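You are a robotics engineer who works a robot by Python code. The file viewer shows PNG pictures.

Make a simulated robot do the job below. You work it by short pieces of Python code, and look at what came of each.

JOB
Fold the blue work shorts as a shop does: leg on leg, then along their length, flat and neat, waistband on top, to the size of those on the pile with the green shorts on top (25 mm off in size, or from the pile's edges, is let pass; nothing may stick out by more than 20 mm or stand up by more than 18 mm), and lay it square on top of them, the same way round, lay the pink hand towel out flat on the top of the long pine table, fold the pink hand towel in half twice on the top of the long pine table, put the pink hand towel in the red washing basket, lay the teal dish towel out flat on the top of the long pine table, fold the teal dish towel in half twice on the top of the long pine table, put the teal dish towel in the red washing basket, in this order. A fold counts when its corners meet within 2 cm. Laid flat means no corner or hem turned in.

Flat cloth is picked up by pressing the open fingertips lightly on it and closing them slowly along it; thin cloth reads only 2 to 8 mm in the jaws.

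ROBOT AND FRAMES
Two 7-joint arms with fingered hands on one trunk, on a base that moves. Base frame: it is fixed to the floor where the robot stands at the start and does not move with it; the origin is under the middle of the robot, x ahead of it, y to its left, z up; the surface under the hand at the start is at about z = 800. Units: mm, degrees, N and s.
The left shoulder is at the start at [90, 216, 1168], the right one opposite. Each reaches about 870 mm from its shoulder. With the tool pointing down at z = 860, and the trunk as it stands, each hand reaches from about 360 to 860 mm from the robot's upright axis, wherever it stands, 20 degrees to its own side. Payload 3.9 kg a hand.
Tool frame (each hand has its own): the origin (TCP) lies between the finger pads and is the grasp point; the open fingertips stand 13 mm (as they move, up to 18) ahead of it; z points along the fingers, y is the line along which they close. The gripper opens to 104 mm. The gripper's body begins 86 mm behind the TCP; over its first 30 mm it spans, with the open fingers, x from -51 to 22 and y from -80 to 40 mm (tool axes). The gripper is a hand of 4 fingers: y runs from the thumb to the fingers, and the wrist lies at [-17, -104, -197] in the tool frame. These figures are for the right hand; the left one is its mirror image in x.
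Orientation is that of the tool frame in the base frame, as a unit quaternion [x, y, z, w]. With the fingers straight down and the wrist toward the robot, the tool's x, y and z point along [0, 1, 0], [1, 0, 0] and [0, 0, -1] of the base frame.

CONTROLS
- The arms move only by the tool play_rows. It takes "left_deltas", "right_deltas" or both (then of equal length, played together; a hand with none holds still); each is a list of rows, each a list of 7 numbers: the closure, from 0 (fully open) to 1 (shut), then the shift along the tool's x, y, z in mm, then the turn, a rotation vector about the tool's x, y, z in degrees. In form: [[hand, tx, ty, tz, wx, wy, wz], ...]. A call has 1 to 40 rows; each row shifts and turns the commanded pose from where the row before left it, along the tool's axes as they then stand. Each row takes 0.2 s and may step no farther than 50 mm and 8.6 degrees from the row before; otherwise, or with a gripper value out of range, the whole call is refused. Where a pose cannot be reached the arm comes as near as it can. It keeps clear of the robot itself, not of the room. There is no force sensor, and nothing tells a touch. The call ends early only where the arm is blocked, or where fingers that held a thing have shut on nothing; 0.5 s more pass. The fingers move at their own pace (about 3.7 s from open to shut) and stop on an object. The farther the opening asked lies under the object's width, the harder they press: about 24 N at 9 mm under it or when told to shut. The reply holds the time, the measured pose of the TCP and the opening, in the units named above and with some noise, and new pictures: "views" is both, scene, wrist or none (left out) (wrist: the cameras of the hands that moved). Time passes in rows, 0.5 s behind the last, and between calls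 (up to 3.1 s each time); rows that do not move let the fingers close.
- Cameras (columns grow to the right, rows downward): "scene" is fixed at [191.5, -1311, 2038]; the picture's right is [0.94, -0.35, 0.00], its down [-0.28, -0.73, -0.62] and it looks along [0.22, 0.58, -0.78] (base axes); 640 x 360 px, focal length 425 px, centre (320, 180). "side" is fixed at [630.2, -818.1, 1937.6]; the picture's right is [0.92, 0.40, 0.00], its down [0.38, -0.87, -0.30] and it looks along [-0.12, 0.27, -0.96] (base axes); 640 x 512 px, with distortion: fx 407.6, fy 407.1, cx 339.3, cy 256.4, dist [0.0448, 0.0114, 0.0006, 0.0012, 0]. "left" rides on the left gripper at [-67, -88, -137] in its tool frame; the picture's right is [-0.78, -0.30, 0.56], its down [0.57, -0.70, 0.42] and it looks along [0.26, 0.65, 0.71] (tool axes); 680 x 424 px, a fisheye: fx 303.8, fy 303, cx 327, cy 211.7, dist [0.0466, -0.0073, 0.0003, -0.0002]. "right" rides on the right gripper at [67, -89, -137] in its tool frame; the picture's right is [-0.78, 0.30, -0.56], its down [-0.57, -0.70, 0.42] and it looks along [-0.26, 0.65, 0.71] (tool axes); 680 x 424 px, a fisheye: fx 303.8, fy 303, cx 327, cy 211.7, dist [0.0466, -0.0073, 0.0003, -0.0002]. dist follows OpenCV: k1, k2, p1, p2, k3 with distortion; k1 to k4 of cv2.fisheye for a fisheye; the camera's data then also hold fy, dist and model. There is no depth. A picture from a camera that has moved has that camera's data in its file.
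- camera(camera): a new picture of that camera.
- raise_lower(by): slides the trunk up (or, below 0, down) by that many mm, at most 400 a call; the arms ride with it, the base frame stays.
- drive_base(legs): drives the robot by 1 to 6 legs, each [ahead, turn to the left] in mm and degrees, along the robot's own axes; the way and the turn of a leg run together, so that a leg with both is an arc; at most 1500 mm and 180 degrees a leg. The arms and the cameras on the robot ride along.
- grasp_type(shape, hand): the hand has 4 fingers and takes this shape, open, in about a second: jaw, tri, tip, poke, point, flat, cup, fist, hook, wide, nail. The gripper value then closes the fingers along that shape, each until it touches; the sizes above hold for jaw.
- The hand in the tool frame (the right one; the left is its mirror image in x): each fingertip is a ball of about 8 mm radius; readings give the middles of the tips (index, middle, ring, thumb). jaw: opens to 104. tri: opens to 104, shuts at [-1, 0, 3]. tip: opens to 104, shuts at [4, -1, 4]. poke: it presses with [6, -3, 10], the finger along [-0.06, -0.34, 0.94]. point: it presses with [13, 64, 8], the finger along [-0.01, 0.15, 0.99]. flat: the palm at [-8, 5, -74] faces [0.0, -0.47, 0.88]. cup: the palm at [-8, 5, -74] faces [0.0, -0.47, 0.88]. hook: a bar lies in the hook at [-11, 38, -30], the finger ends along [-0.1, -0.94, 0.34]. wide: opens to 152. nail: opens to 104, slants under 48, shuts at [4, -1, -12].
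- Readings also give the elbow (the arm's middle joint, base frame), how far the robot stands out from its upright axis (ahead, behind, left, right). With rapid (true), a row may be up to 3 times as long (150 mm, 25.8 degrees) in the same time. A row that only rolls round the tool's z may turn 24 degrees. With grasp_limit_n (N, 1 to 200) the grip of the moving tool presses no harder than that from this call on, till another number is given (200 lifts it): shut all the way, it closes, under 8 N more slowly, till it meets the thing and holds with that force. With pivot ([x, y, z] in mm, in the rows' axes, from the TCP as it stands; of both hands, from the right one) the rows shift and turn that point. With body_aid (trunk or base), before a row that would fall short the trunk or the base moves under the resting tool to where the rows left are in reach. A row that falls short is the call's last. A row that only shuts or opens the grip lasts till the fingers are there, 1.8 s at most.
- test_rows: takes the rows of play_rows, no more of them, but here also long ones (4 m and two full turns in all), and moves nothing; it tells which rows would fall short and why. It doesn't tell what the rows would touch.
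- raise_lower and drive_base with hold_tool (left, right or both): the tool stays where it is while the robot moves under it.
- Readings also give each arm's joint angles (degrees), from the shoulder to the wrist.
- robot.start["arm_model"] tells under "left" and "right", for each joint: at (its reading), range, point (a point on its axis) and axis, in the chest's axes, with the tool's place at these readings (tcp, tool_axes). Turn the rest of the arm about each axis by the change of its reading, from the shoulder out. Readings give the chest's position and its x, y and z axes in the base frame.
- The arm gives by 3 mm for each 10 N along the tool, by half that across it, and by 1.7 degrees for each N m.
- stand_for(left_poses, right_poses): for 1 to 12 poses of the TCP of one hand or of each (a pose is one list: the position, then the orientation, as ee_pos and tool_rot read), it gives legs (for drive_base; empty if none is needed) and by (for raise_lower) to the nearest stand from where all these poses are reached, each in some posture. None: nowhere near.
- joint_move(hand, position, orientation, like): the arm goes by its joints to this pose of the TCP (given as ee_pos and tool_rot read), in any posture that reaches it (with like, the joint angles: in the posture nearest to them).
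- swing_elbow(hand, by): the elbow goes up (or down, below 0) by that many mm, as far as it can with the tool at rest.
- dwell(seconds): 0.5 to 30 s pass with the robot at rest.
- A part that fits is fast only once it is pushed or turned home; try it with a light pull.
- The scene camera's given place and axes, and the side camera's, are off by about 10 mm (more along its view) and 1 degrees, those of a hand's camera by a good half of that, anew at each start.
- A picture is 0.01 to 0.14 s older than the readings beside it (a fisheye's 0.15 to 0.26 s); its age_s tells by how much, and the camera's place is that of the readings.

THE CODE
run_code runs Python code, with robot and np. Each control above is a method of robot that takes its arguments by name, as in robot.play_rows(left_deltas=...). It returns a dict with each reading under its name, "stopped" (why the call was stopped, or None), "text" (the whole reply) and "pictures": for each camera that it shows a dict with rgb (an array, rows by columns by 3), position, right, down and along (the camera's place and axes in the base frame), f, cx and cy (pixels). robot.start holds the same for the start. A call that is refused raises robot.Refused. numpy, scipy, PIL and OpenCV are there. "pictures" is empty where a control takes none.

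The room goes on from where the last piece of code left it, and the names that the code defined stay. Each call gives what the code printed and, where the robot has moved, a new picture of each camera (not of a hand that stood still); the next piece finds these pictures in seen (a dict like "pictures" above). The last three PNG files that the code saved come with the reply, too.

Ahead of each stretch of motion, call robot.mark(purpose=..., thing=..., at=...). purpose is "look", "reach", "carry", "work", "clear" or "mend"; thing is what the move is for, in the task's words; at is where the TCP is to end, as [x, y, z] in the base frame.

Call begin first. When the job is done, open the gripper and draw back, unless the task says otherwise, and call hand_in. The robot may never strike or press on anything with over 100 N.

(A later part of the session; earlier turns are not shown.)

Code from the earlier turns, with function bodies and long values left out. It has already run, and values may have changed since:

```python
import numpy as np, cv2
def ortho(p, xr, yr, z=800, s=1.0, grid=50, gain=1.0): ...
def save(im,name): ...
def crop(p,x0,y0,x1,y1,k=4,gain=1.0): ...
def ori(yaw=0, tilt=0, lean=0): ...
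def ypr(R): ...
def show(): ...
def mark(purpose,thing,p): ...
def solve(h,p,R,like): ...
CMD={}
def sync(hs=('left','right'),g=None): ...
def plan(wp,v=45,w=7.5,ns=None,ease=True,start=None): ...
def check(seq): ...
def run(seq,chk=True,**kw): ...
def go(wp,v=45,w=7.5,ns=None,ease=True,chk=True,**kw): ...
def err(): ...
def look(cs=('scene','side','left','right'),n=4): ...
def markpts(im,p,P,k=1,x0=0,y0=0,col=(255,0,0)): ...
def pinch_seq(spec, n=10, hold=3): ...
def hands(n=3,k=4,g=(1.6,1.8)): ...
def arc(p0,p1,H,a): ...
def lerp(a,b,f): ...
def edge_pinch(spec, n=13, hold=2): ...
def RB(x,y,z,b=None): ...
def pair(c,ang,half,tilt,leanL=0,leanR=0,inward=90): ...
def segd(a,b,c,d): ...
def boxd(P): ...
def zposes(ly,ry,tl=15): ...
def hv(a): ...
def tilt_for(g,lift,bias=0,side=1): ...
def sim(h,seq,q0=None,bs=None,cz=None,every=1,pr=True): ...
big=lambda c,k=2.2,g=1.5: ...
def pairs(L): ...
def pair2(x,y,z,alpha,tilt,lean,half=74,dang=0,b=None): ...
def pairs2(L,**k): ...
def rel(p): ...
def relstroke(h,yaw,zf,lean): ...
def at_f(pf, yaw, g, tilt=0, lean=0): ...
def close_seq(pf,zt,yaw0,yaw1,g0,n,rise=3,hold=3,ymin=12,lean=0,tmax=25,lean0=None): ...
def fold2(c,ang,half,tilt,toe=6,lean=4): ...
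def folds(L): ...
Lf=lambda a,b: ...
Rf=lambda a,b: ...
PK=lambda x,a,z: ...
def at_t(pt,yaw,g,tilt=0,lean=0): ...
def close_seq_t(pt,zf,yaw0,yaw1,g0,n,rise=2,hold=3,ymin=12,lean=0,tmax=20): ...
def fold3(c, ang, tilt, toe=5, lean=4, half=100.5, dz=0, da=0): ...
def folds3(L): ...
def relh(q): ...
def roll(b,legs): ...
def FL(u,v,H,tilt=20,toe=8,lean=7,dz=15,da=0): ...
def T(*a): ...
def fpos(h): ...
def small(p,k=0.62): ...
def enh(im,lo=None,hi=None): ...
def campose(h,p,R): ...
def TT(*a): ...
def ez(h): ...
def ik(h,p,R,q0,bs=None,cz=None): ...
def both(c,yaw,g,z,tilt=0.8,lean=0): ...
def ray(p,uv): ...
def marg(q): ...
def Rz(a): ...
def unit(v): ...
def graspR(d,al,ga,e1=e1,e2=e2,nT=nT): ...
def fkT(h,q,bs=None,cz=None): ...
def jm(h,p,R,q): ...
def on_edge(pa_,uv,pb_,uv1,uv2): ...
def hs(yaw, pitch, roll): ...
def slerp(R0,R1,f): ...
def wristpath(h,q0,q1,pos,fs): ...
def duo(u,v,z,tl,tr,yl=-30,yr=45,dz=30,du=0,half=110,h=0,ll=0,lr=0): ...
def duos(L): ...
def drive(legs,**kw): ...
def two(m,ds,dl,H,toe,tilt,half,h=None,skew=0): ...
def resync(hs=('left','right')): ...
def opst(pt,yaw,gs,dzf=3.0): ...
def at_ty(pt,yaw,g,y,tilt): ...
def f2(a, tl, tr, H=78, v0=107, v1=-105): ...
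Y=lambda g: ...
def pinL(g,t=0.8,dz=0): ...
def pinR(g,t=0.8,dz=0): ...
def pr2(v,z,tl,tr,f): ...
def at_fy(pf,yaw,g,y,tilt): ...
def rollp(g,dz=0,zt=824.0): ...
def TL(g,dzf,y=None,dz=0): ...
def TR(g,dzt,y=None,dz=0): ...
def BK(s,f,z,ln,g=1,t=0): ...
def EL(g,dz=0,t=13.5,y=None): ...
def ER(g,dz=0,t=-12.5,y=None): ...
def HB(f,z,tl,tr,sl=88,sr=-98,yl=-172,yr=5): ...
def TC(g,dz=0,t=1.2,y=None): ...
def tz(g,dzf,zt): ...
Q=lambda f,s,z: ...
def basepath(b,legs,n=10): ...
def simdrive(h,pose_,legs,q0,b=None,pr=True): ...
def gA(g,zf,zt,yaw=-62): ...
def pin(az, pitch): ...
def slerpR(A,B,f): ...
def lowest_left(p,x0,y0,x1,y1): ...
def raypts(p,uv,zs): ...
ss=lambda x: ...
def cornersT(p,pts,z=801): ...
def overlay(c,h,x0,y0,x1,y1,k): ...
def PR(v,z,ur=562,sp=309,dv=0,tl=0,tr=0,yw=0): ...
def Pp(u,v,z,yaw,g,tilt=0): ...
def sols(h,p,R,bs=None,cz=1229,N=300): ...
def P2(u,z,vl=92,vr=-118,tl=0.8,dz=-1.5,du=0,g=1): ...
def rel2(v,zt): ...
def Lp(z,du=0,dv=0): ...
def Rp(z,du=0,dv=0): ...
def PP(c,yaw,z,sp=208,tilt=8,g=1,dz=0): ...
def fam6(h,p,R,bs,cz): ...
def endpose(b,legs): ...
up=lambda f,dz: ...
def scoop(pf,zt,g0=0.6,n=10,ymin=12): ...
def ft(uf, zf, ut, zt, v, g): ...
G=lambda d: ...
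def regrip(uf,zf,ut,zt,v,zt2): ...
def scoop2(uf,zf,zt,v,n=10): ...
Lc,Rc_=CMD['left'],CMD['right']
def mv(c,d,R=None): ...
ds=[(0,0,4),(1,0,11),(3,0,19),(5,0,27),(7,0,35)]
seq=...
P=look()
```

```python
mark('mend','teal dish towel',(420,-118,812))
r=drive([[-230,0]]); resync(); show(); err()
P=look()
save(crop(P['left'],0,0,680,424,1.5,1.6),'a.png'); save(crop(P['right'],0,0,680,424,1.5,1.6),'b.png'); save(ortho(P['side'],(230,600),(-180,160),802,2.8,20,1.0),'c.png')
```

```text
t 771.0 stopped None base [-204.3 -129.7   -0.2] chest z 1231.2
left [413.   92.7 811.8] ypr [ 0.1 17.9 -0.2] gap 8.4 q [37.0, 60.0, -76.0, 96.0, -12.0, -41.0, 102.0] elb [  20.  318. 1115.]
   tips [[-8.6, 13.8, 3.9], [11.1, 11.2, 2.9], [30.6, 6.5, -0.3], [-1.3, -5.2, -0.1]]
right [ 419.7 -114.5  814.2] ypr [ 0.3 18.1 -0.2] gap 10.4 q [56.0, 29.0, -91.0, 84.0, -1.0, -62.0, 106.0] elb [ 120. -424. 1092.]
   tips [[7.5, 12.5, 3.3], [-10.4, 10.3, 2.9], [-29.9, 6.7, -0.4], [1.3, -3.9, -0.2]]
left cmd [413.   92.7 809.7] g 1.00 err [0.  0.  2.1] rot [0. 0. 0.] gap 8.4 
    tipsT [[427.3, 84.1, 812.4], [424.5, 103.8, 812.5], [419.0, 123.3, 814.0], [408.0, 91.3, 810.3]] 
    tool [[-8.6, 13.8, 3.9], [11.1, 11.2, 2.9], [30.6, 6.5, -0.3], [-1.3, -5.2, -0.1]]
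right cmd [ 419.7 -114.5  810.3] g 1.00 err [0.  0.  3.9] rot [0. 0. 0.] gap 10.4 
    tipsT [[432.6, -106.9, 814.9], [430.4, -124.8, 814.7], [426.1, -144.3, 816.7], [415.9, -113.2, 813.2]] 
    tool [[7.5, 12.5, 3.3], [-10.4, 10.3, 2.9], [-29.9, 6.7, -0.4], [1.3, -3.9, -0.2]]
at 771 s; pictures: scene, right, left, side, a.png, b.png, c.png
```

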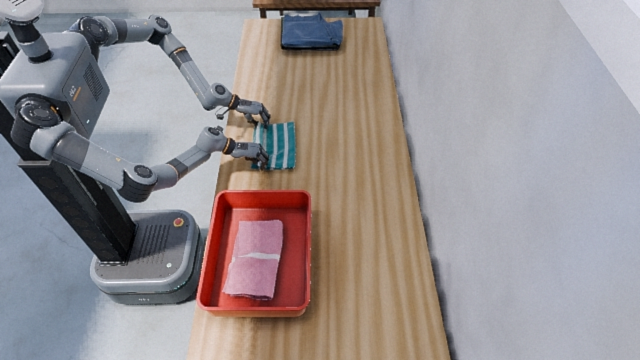

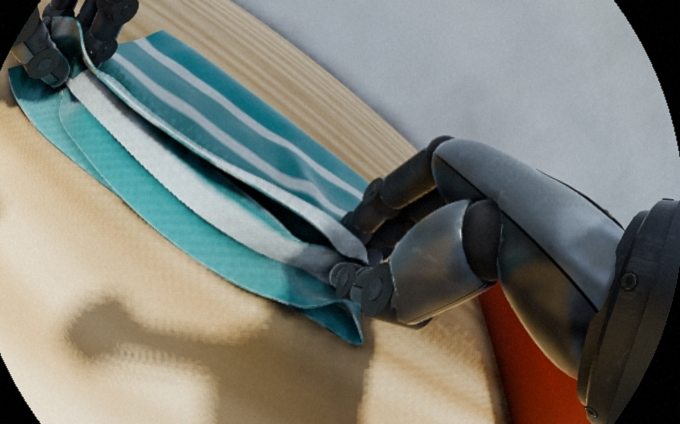

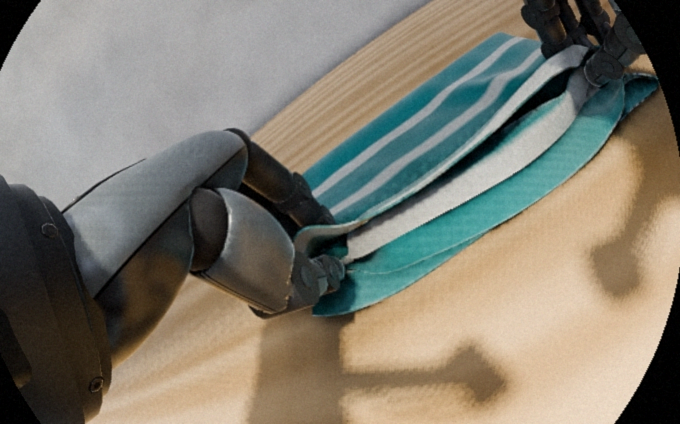

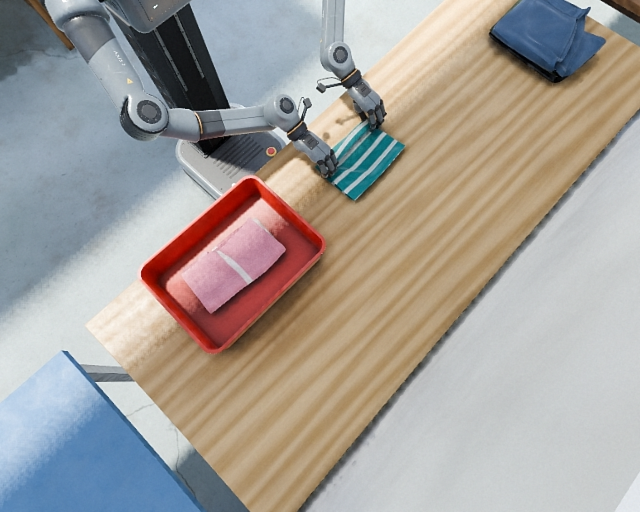

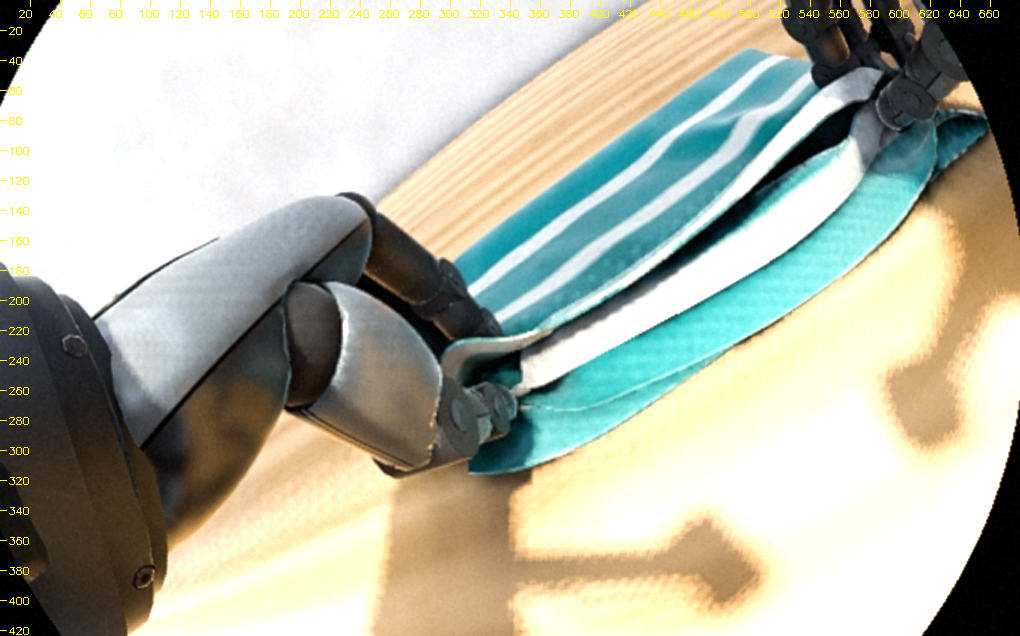

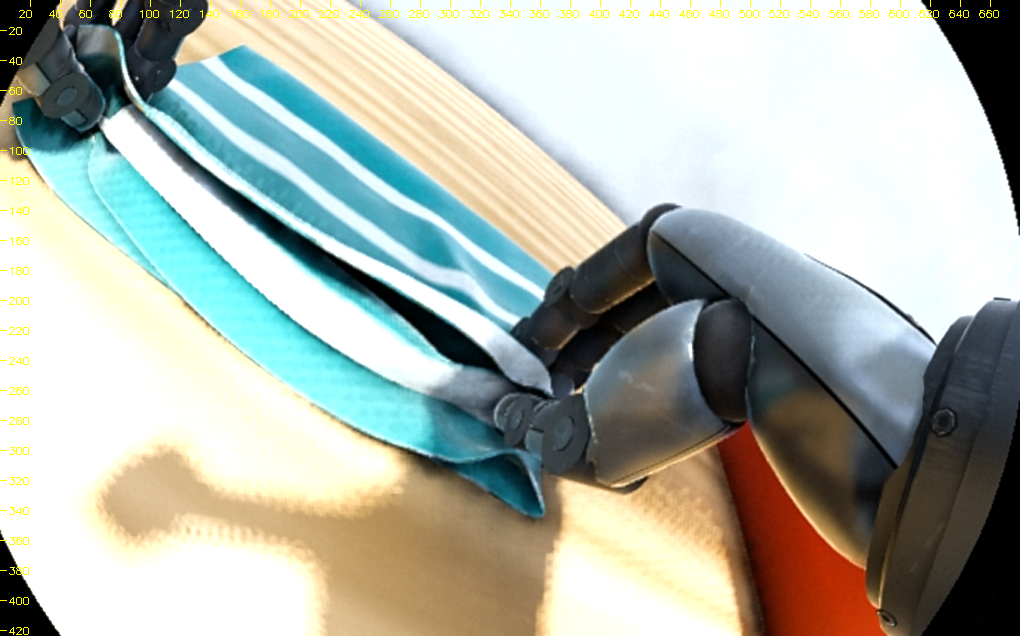

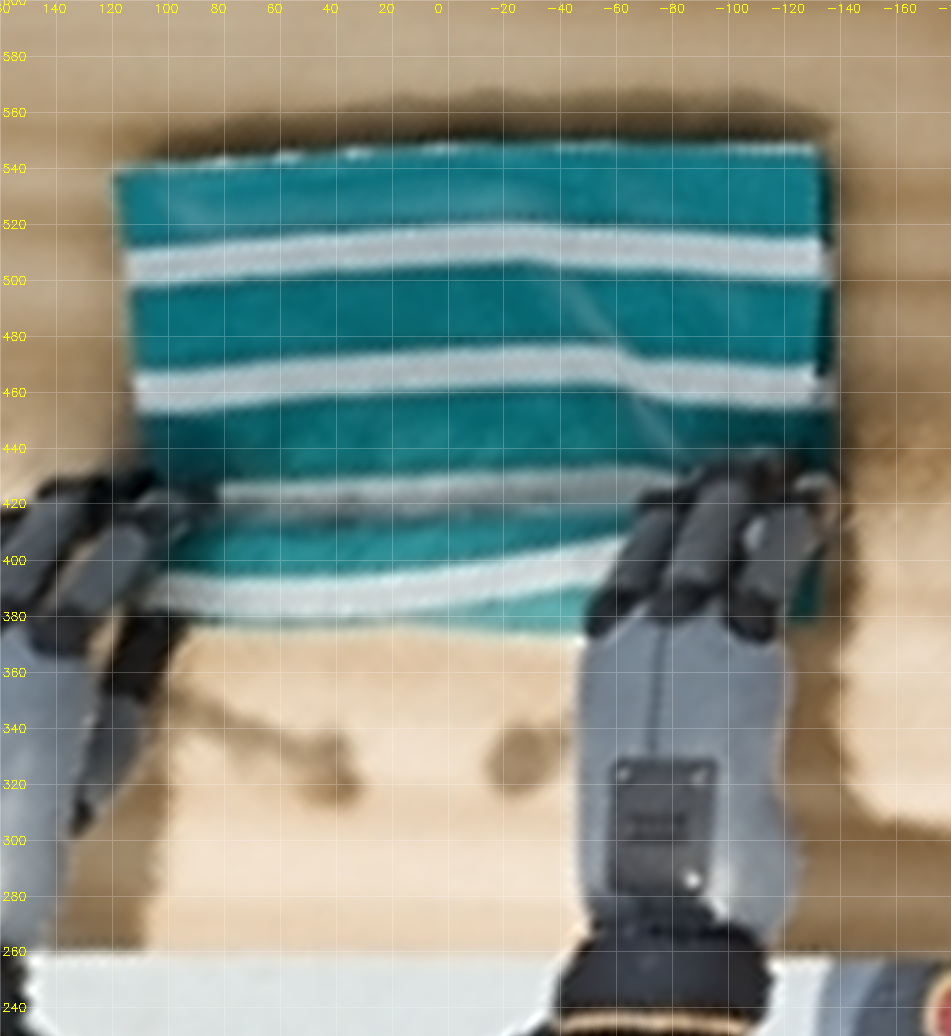

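```python
Lc,Rc_=CMD['left'],CMD['right']
seq=plan({'left':[(Lc[0]+[-134,0,0],ori(0,18,0),1)],'right':[(Rc_[0]+[-142,-1,0.3],ori(0,18,0),1)]},ns=[10])
mark('mend','teal dish towel',(278,-115,812))
r=run(seq); show(); err()
P=look()
save(ortho(P['left'],(180,420),(-170,170),800,2.9,20,1.0),'a.png'); save(ortho(P['right'],(180,420),(-170,170),803,2.9,20,1.0),'b.png'); save(ortho(P['side'],(180,440),(-180,160),802,2.8,20,1.0),'c.png')
```

```text
t 773.6 stopped None base [-204.1 -129.8   -0.2] chest z 1232.2
left [279.7  93.4 812.1] ypr [-0. 18. -0.] gap 8.4 q [22.0, 72.0, -76.0, 117.0, -27.0, -51.0, 110.0] elb [ -51.  360. 1134.]
   tips [[-8.6, 13.8, 3.9], [11.1, 11.2, 2.9], [30.6, 6.5, -0.3], [-1.3, -5.2, -0.1]]
right [ 278.6 -115.   814.5] ypr [ 0.1 18.  -0.1] gap 10.4 q [47.0, 35.0, -96.0, 107.0, -12.0, -81.0, 110.0] elb [  87. -462. 1070.]
   tips [[7.5, 12.5, 3.3], [-10.4, 10.3, 2.9], [-29.9, 6.7, -0.4], [1.3, -3.9, -0.2]]
left cmd [279.   92.7 809.7] g 1.00 err [0.7 0.7 2.4] rot [ 0. -0.  0.] gap 8.4 
    tipsT [[294.0, 84.8, 812.7], [291.2, 104.5, 812.8], [285.8, 124.0, 814.4], [274.7, 92.1, 810.6]] 
    tool [[-8.6, 13.8, 3.9], [11.1, 11.2, 2.9], [30.6, 6.5, -0.3], [-1.3, -5.2, -0.1]]
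right cmd [ 277.7 -115.5  810.6] g 1.00 err [0.9 0.5 3.9] rot [-0.  -0.  -0.1] gap 10.4 
    tipsT [[291.5, -107.5, 815.2], [289.3, -125.4, 814.9], [284.9, -144.9, 817.0], [274.8, -113.7, 813.5]] 
    tool [[7.5, 12.5, 3.3], [-10.4, 10.3, 2.9], [-29.9, 6.7, -0.4], [1.3, -3.9, -0.2]]
at 774 s; pictures: scene, right, left, side, a.png, b.png, c.png
```

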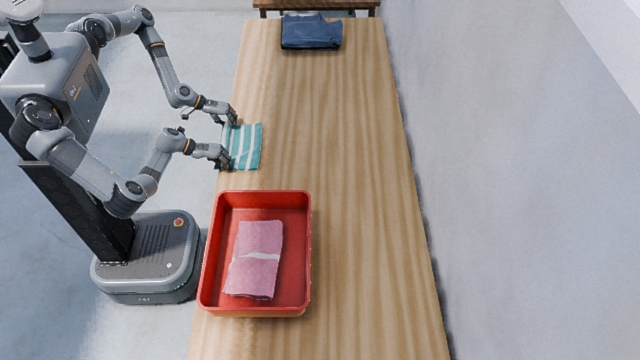

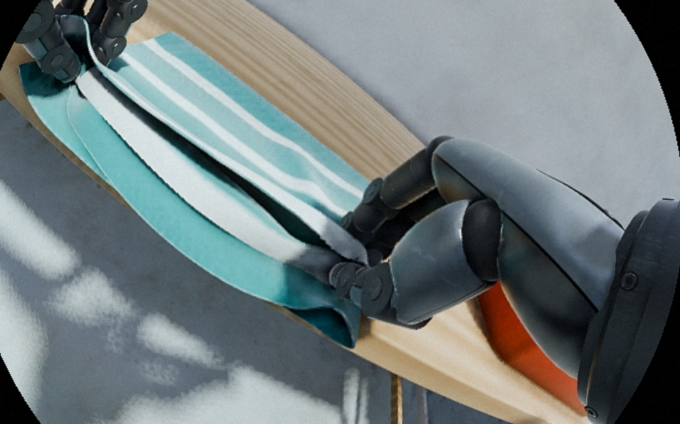

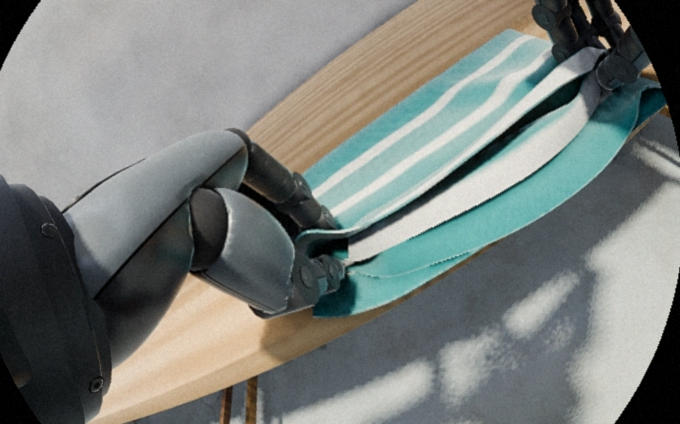

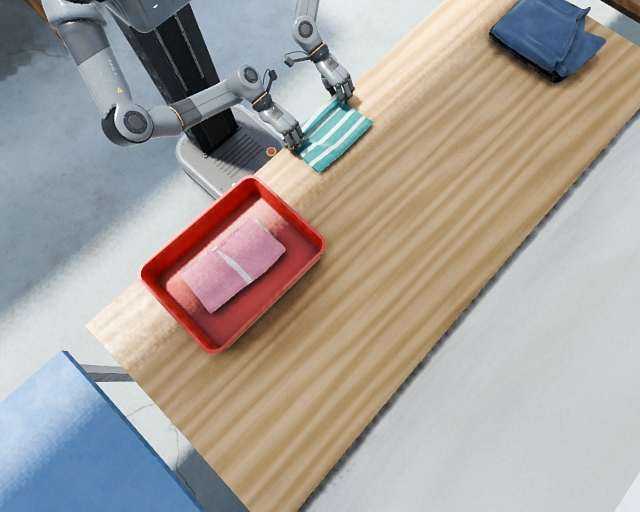

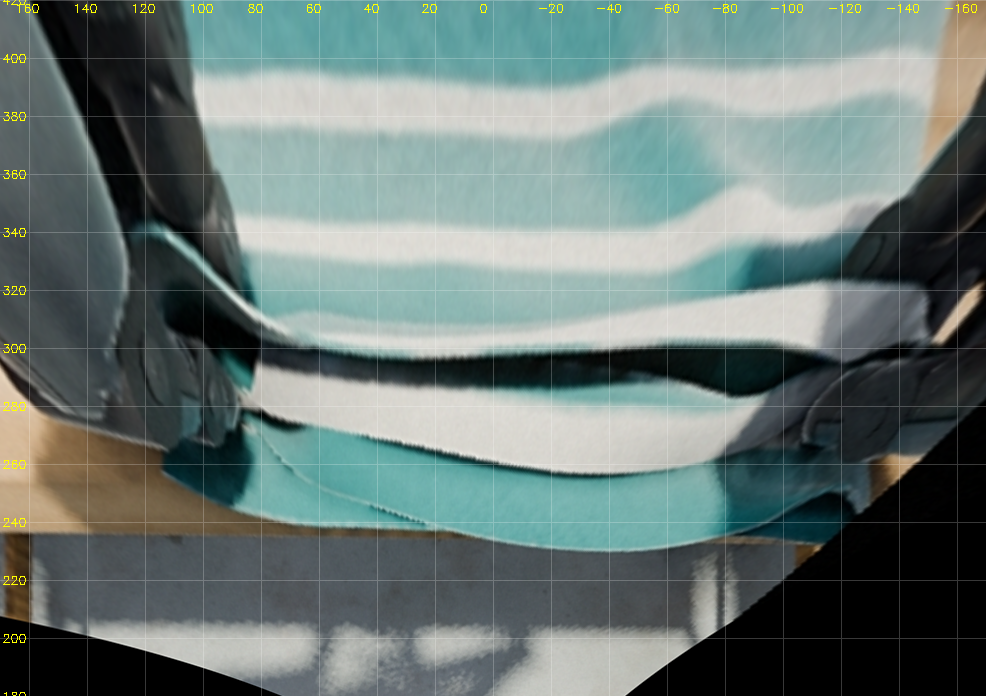

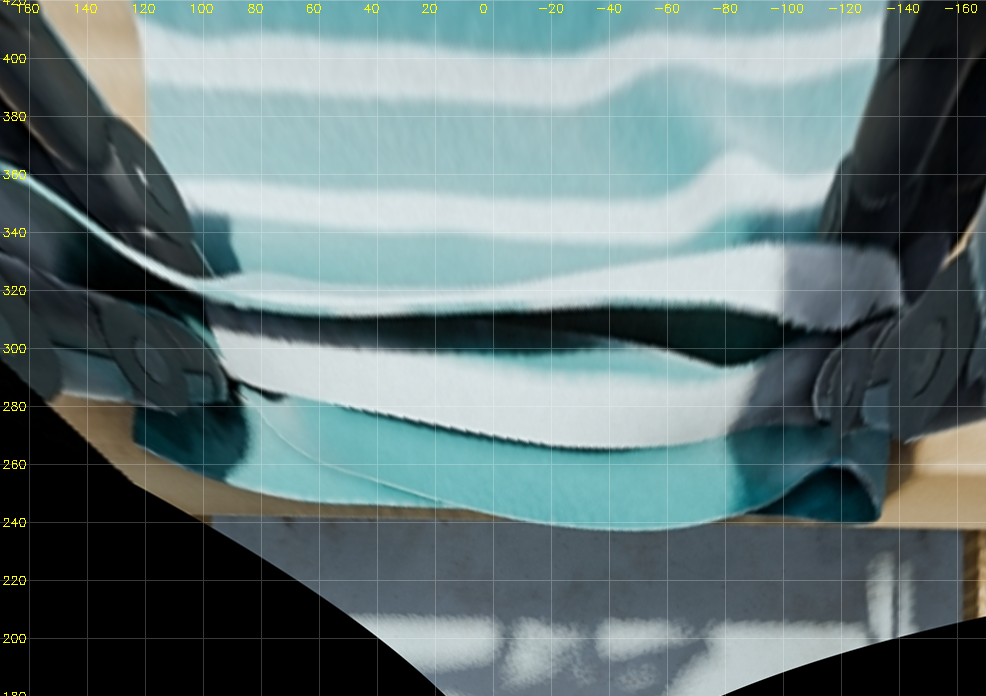

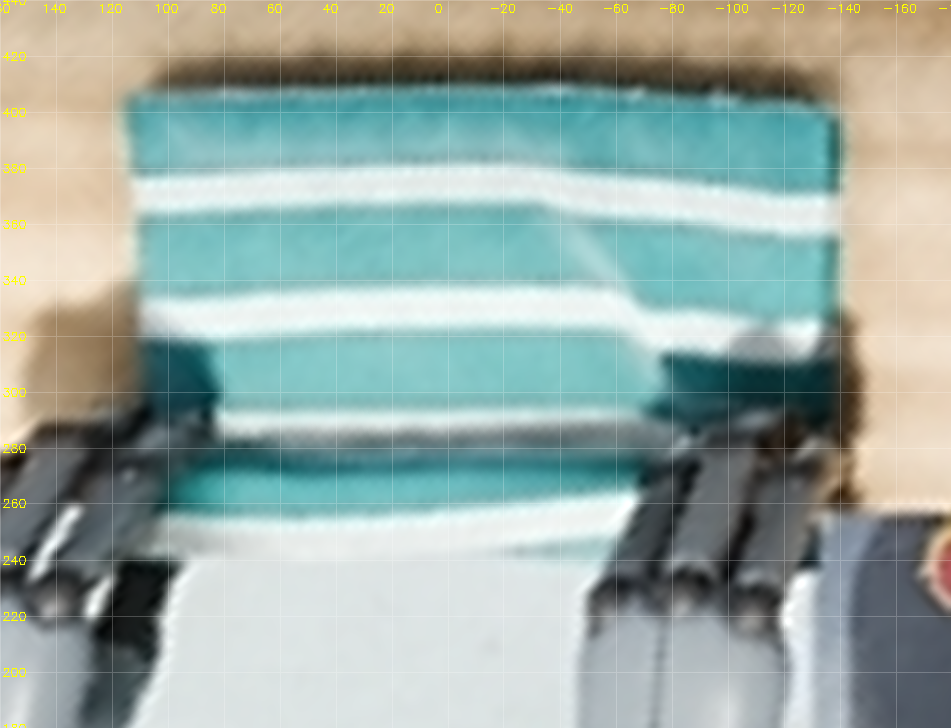

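```python
Lc,Rc_=CMD['left'],CMD['right']
def unp(c,uf,zf,v,zt0,zt1,g1=0.46,n=13):
    out=[(c[0]+[-4,0,0],c[1],1),(c[0]+[-8,0,0.5],c[1],1)]
    gs=np.linspace(1,g1,n+1)
    for i in range(n+2):
        g=gs[min(i+1,n)]; gp=gs[min(max(i-0,0),n)]; d=2*max(60-51*gp,11.5)
        k=min(1,i/5); out.append(ft(uf,zf,uf-d,lerp(zt0,zt1,k),v,g))
    return out
seq={'left':unp(Lc,283.5,811.2,92.7,807.5,813),'right':unp(Rc_,281.5,811.8,-115.5,808,814)}
print([(np.round(p,1).tolist(),round(float(ypr(R)[1]),1),round(g,2)) for p,R,g in seq['left']])
mark('mend','teal dish towel',(245,-115,816))
r=run(seq); err()
P=look()
save(crop(P['left'],0,0,680,424,1.5,1.1),'a.png'); save(crop(P['right'],0,0,680,424,1.5,1.1),'b.png'); save(ortho(P['side'],(180,440),(-180,160),804,2.8,20,1.0),'c.png')
```

```text
[([275.0, 92.7, 809.7], 18.0, 1), ([271.0, 92.7, 810.2], 18.0, 1), ([271.3, 92.7, 812.7], 11.1, np.float64(0.96)), ([271.5, 92.7, 813.3], 8.4, np.float64(0.92)), ([270.0, 92.7, 813.8], 5.0, np.float64(0.88)), ([268.0, 92.7, 814.4], 2.2, np.float64(0.83)), ([266.0, 92.7, 814.9], 0.2, np.float64(0.79)), ([264.0, 92.7, 815.5], -1.5, np.float64(0.75)), ([261.9, 92.7, 815.5], -1.3, np.float64(0.71)), ([259.7, 92.7, 815.5], -1.2, np.float64(0.67)), ([257.6, 92.7, 815.5], -1.1, np.float64(0.63)), ([255.5, 92.7, 815.5], -1.0, np.float64(0.58)), ([253.4, 92.7, 815.5], -0.9, np.float64(0.54)), ([251.2, 92.7, 815.5], -0.9, np.float64(0.5)), ([249.1, 92.7, 815.5], -0.8, np.float64(0.46)), ([247.0, 92.7, 815.5], -0.8, np.float64(0.46)), ([247.0, 92.7, 815.5], -0.8, np.float64(0.46))]
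left cmd [247.   92.7 815.5] g 0.46 err [ 0.6 -0.   1.7] rot [-0.1 -0.1 -0.1] gap 54.2 
    tipsT [[284.0, 81.9, 812.3], [283.4, 103.6, 812.3], [283.6, 125.6, 817.1], [211.9, 92.6, 814.8]] 
    tool [[-10.8, 36.5, 4.5], [10.9, 35.9, 4.5], [32.9, 36.1, -0.4], [0.0, -35.6, 2.8]]
right cmd [ 245.  -115.5  816.3] g 0.46 err [1.7 0.2 3. ] rot [-0.1 -0.   0. ] gap 56.3 
    tipsT [[282.3, -105.7, 814.5], [282.7, -126.6, 815.3], [282.8, -148.1, 819.0], [210.2, -114.8, 817.8]] 
    tool [[9.6, 35.6, 4.2], [-11.3, 36.0, 3.4], [-32.8, 36.1, -0.3], [0.4, -36.5, 2.1]]
at 778 s; pictures: scene, right, left, side, a.png, b.png, c.png
```

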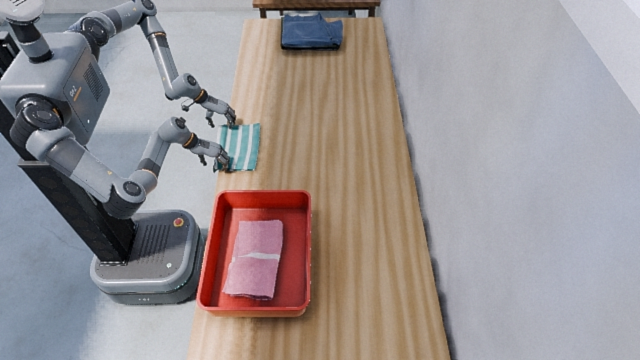

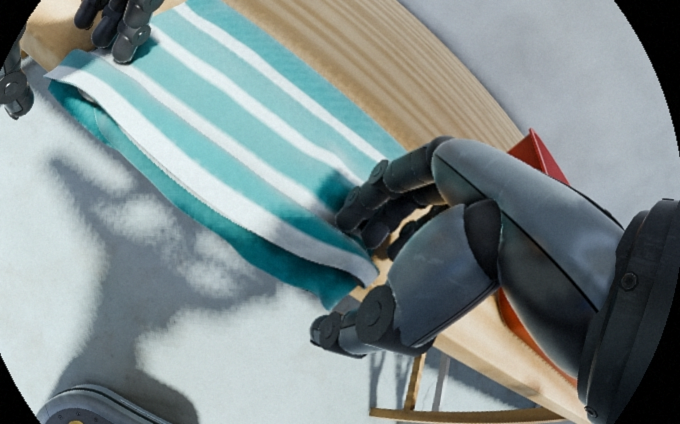

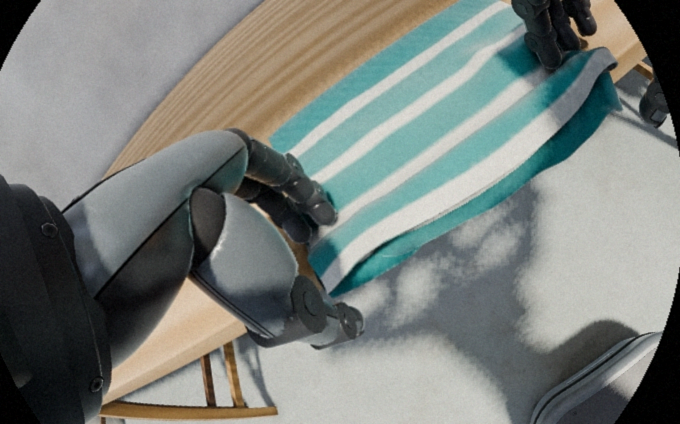

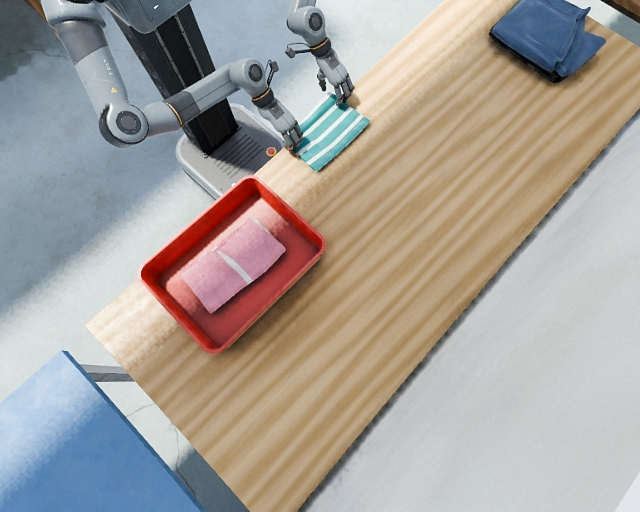

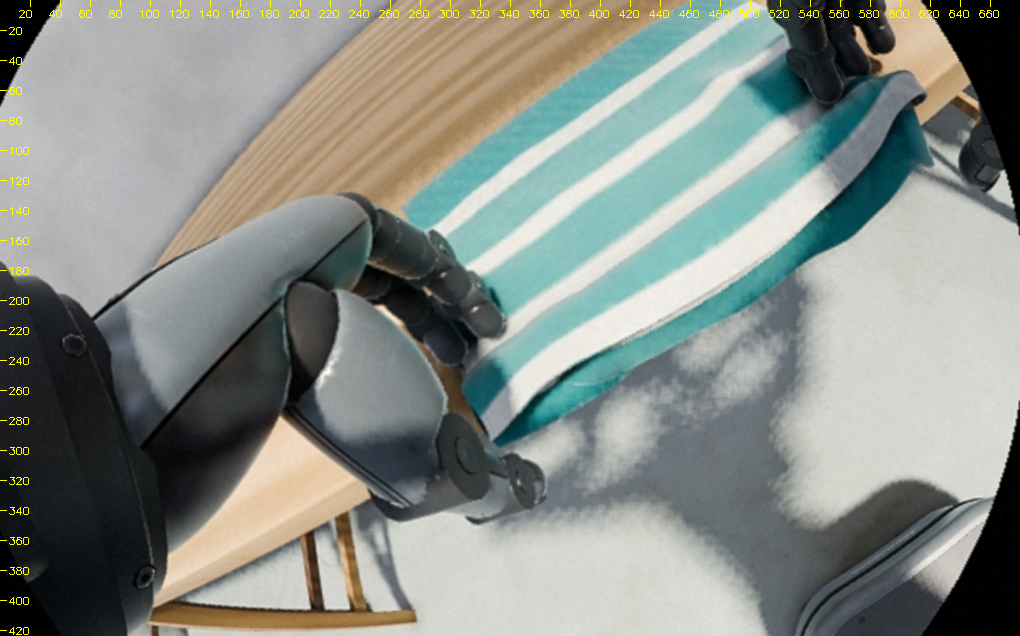

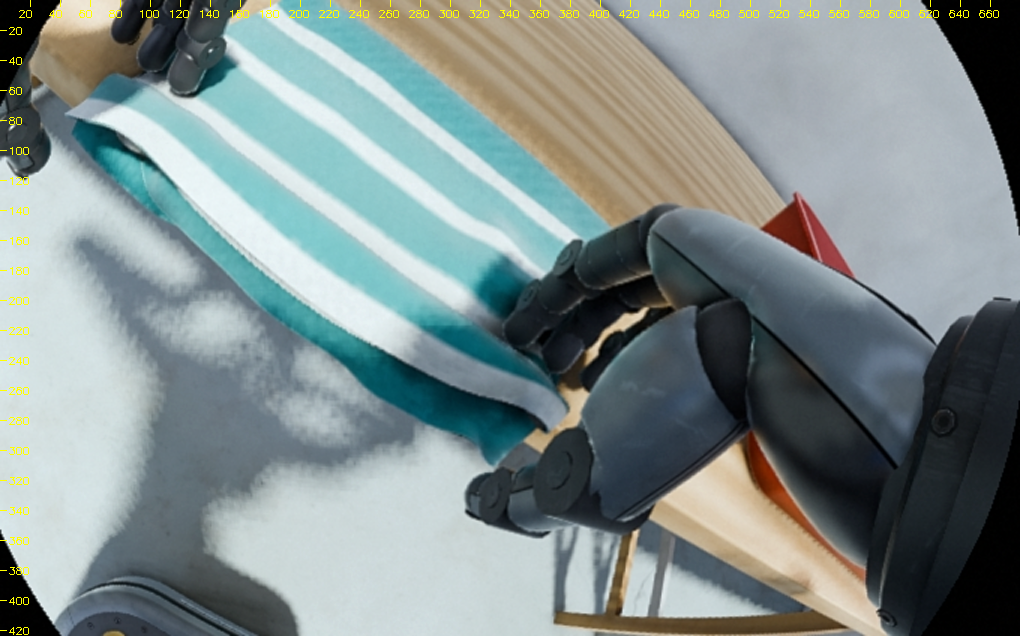

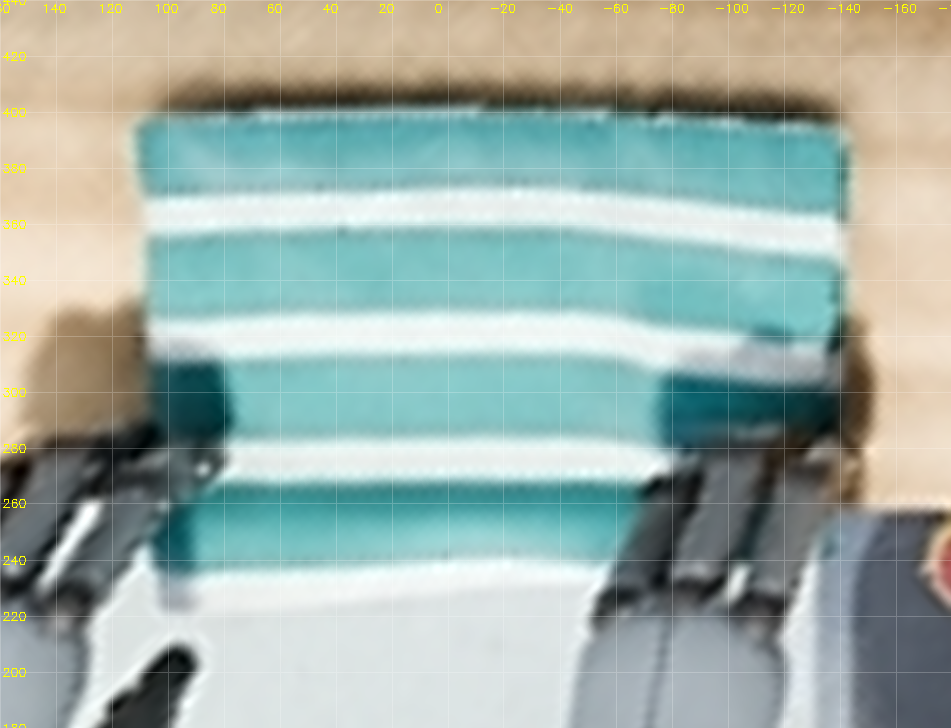

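```python
P=look(('left','right'),8); PF=P
save(crop(P['right'],30,40,190,190,6.5,1.3),'a.png'); save(crop(P['left'],290,200,470,330,5.8,1.2),'b.png'); save(crop(P['left'],510,30,640,170,7,1.6),'c.png')
```

```text
at 778 s; pictures: a.png, b.png, c.png
```

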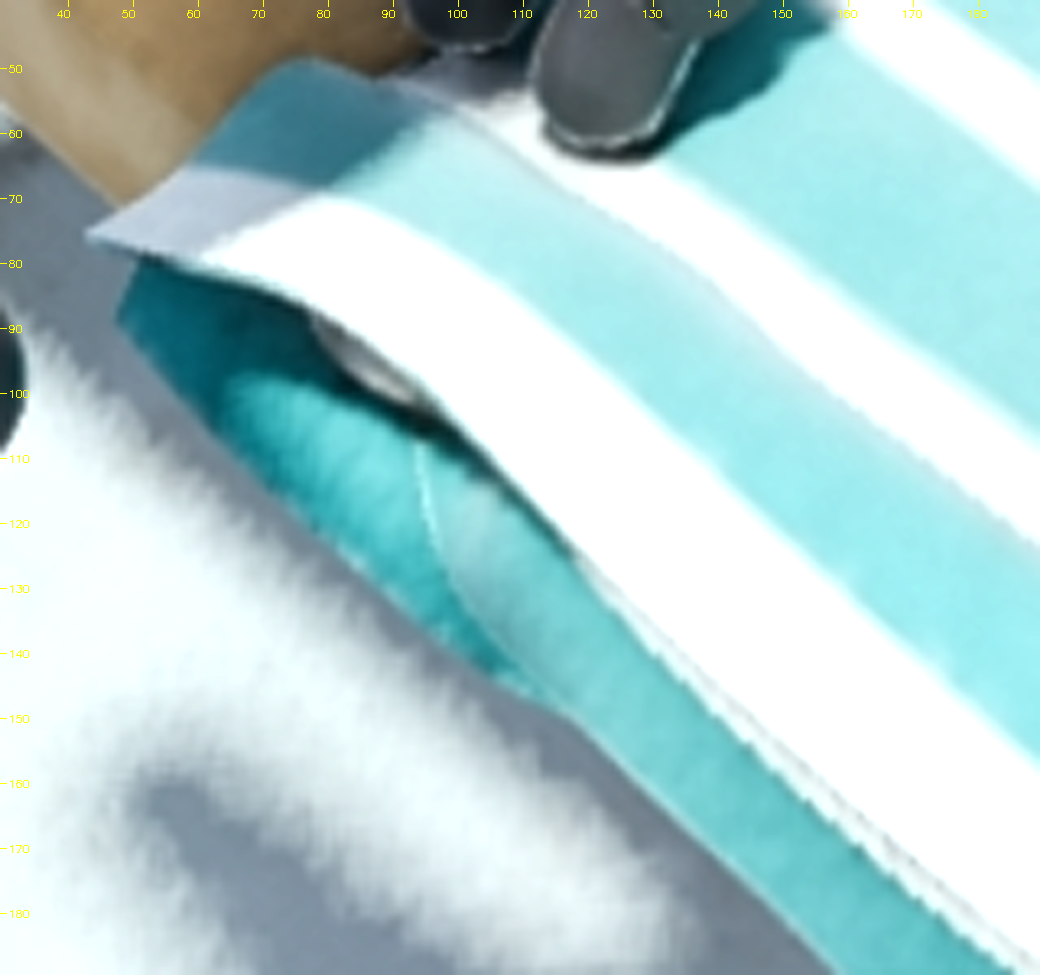

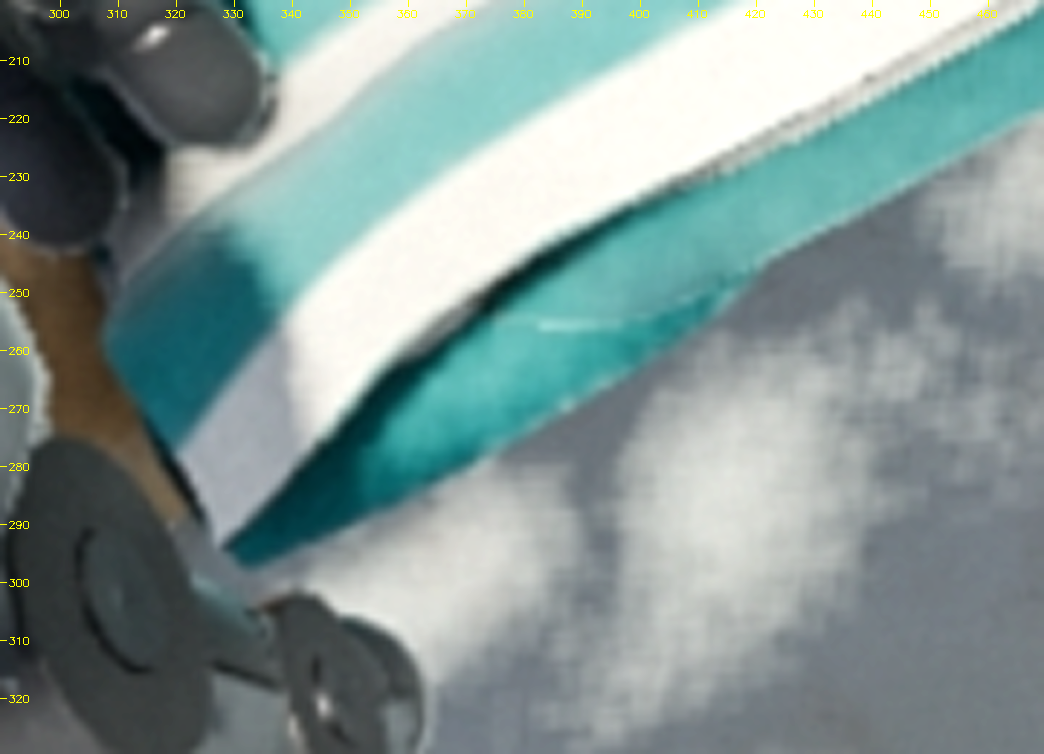

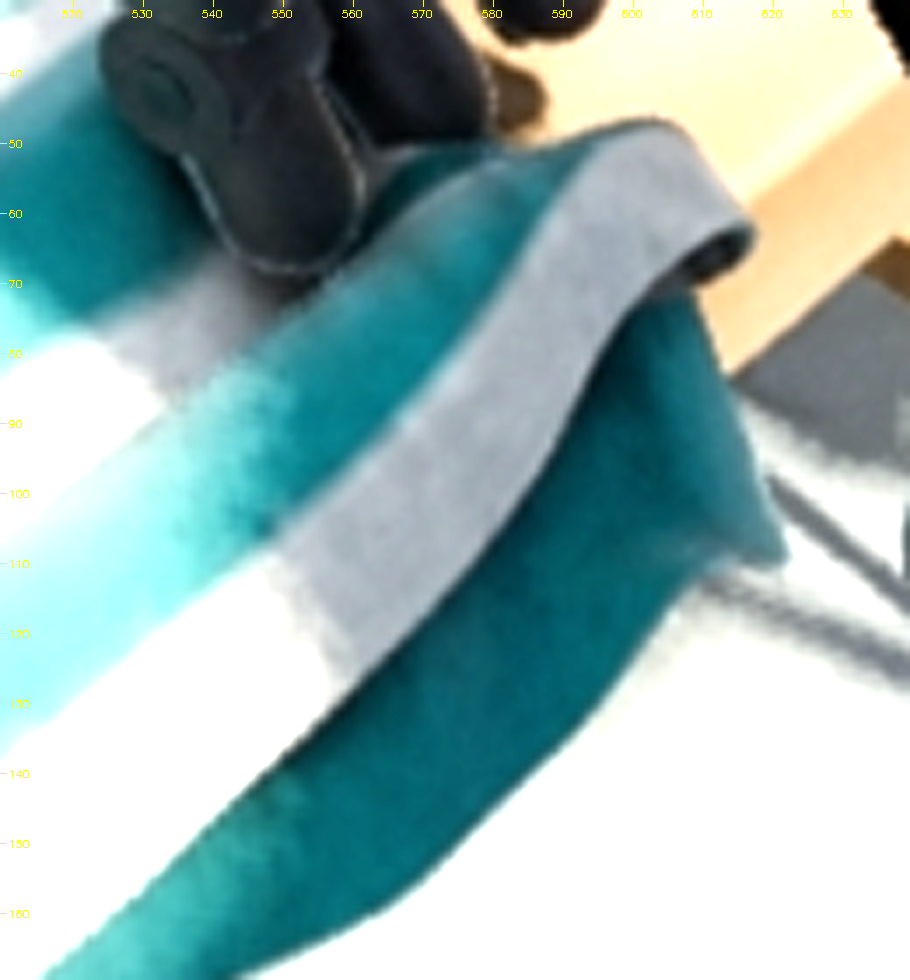

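```python
Lc,Rc_=CMD['left'],CMD['right']
ds=[2,6,10,14,17,18]
mark('mend','teal dish towel',(228,-115,816))
r=run({'left':[(Lc[0]+[-d,0,0],Lc[1],Lc[2]) for d in ds],'right':[(Rc_[0]+[-d*17/18,0,0],Rc_[1],Rc_[2]) for d in ds]}); err()
P=look()
save(crop(P['left'],200,0,680,370,2.1,1.1),'a.png'); save(crop(P['right'],0,0,480,370,2.1,1.1),'b.png'); save(ortho(P['side'],(180,440),(-180,160),804,2.8,20,1.0),'c.png')
```

```text
left cmd [229.   92.7 815.5] g 0.46 err [1.1 0.5 1.8] rot [-0.1 -0.1 -0.1] gap 54.2 
    tipsT [[266.5, 82.5, 812.4], [265.9, 104.2, 812.4], [266.1, 126.2, 817.2], [194.4, 93.2, 814.9]] 
    tool [[-10.8, 36.5, 4.5], [10.9, 35.9, 4.5], [32.9, 36.1, -0.4], [0.0, -35.6, 2.8]]
right cmd [ 228.  -115.5  816.3] g 0.46 err [ 1.2 -0.2  2.7] rot [-0.1 -0.   0. ] gap 56.5 
    tipsT [[264.8, -106.1, 814.2], [265.2, -127.0, 815.0], [265.4, -148.5, 818.7], [192.7, -115.3, 817.5]] 
    tool [[9.6, 35.6, 4.2], [-11.3, 36.0, 3.4], [-32.8, 36.1, -0.3], [0.4, -36.5, 2.1]]
at 779 s; pictures: scene, right, left, side, a.png, b.png, c.png
```

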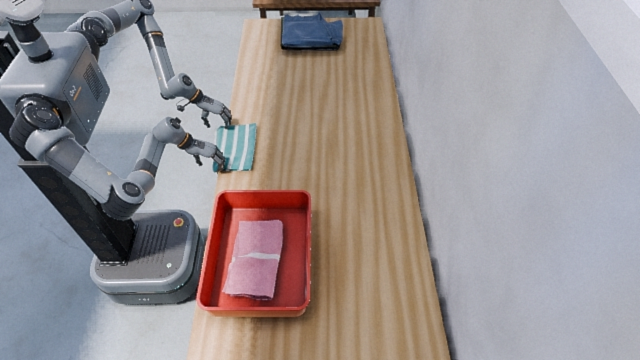

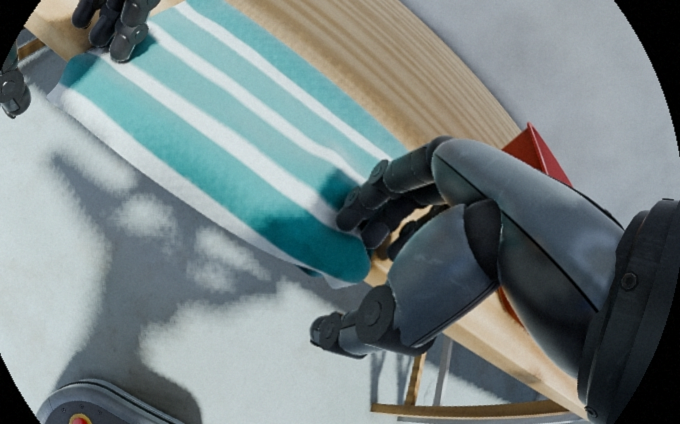

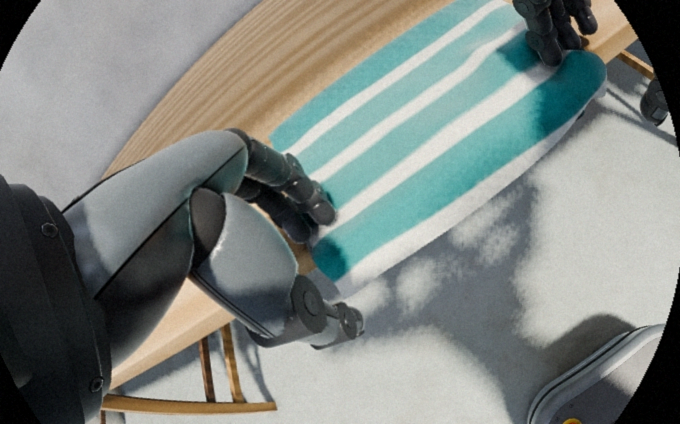

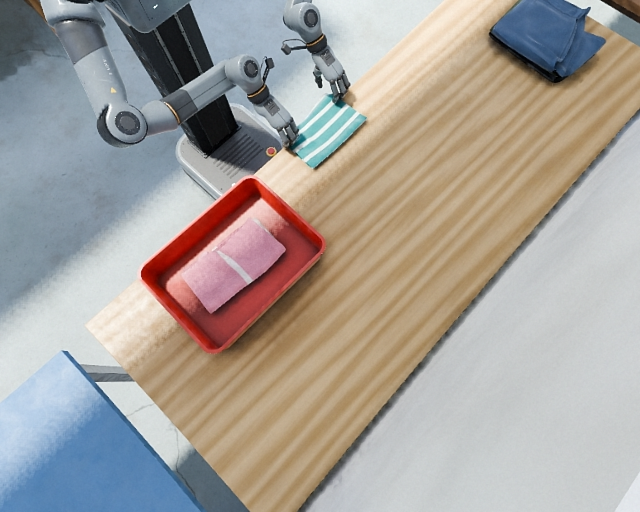

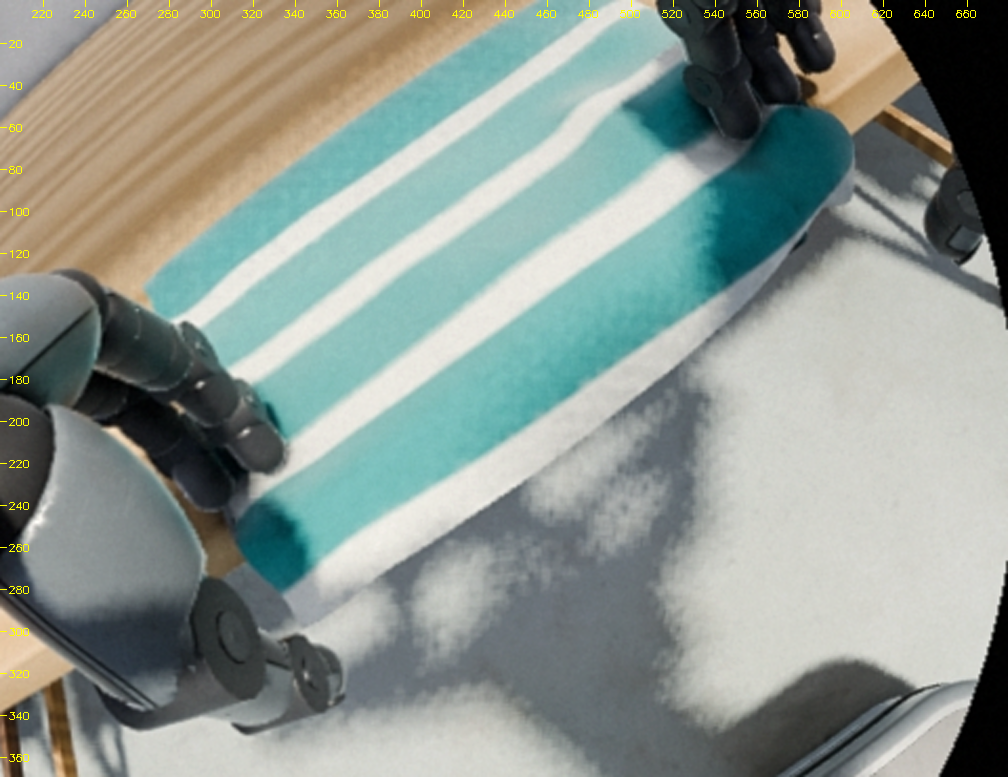

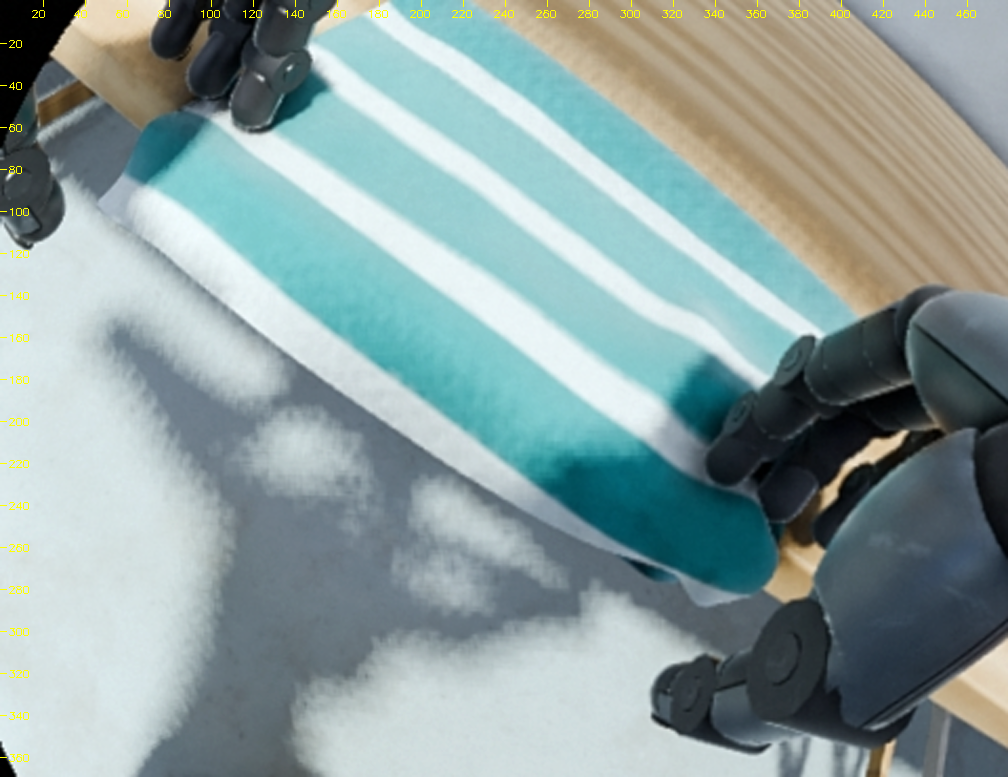

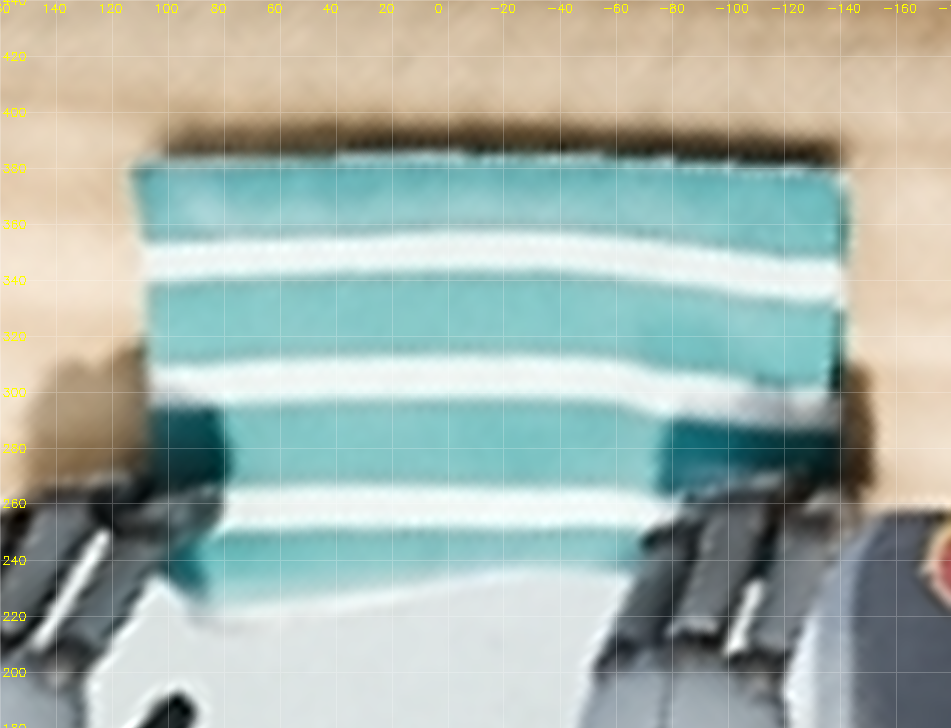

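```python
P=look(n=10); PG=P
save(crop(P['right'],30,40,150,160,8,1.2),'a.png'); save(crop(P['left'],295,220,415,330,8,1.1),'b.png'); save(crop(P['scene'],195,110,265,185,13,1.1),'c.png')
print(TT((P['left'],(343,296)),(P['right'],(47,95))), TT((P['left'],(334,281)),(P['right'],(59,80))))
```

```text
(array([218. ,  99. , 796.9]), array([3.4, 3.4])) (array([228.2,  99.1, 801.8]), array([3.8, 3.8]))
at 779 s; pictures: a.png, b.png, c.png
```

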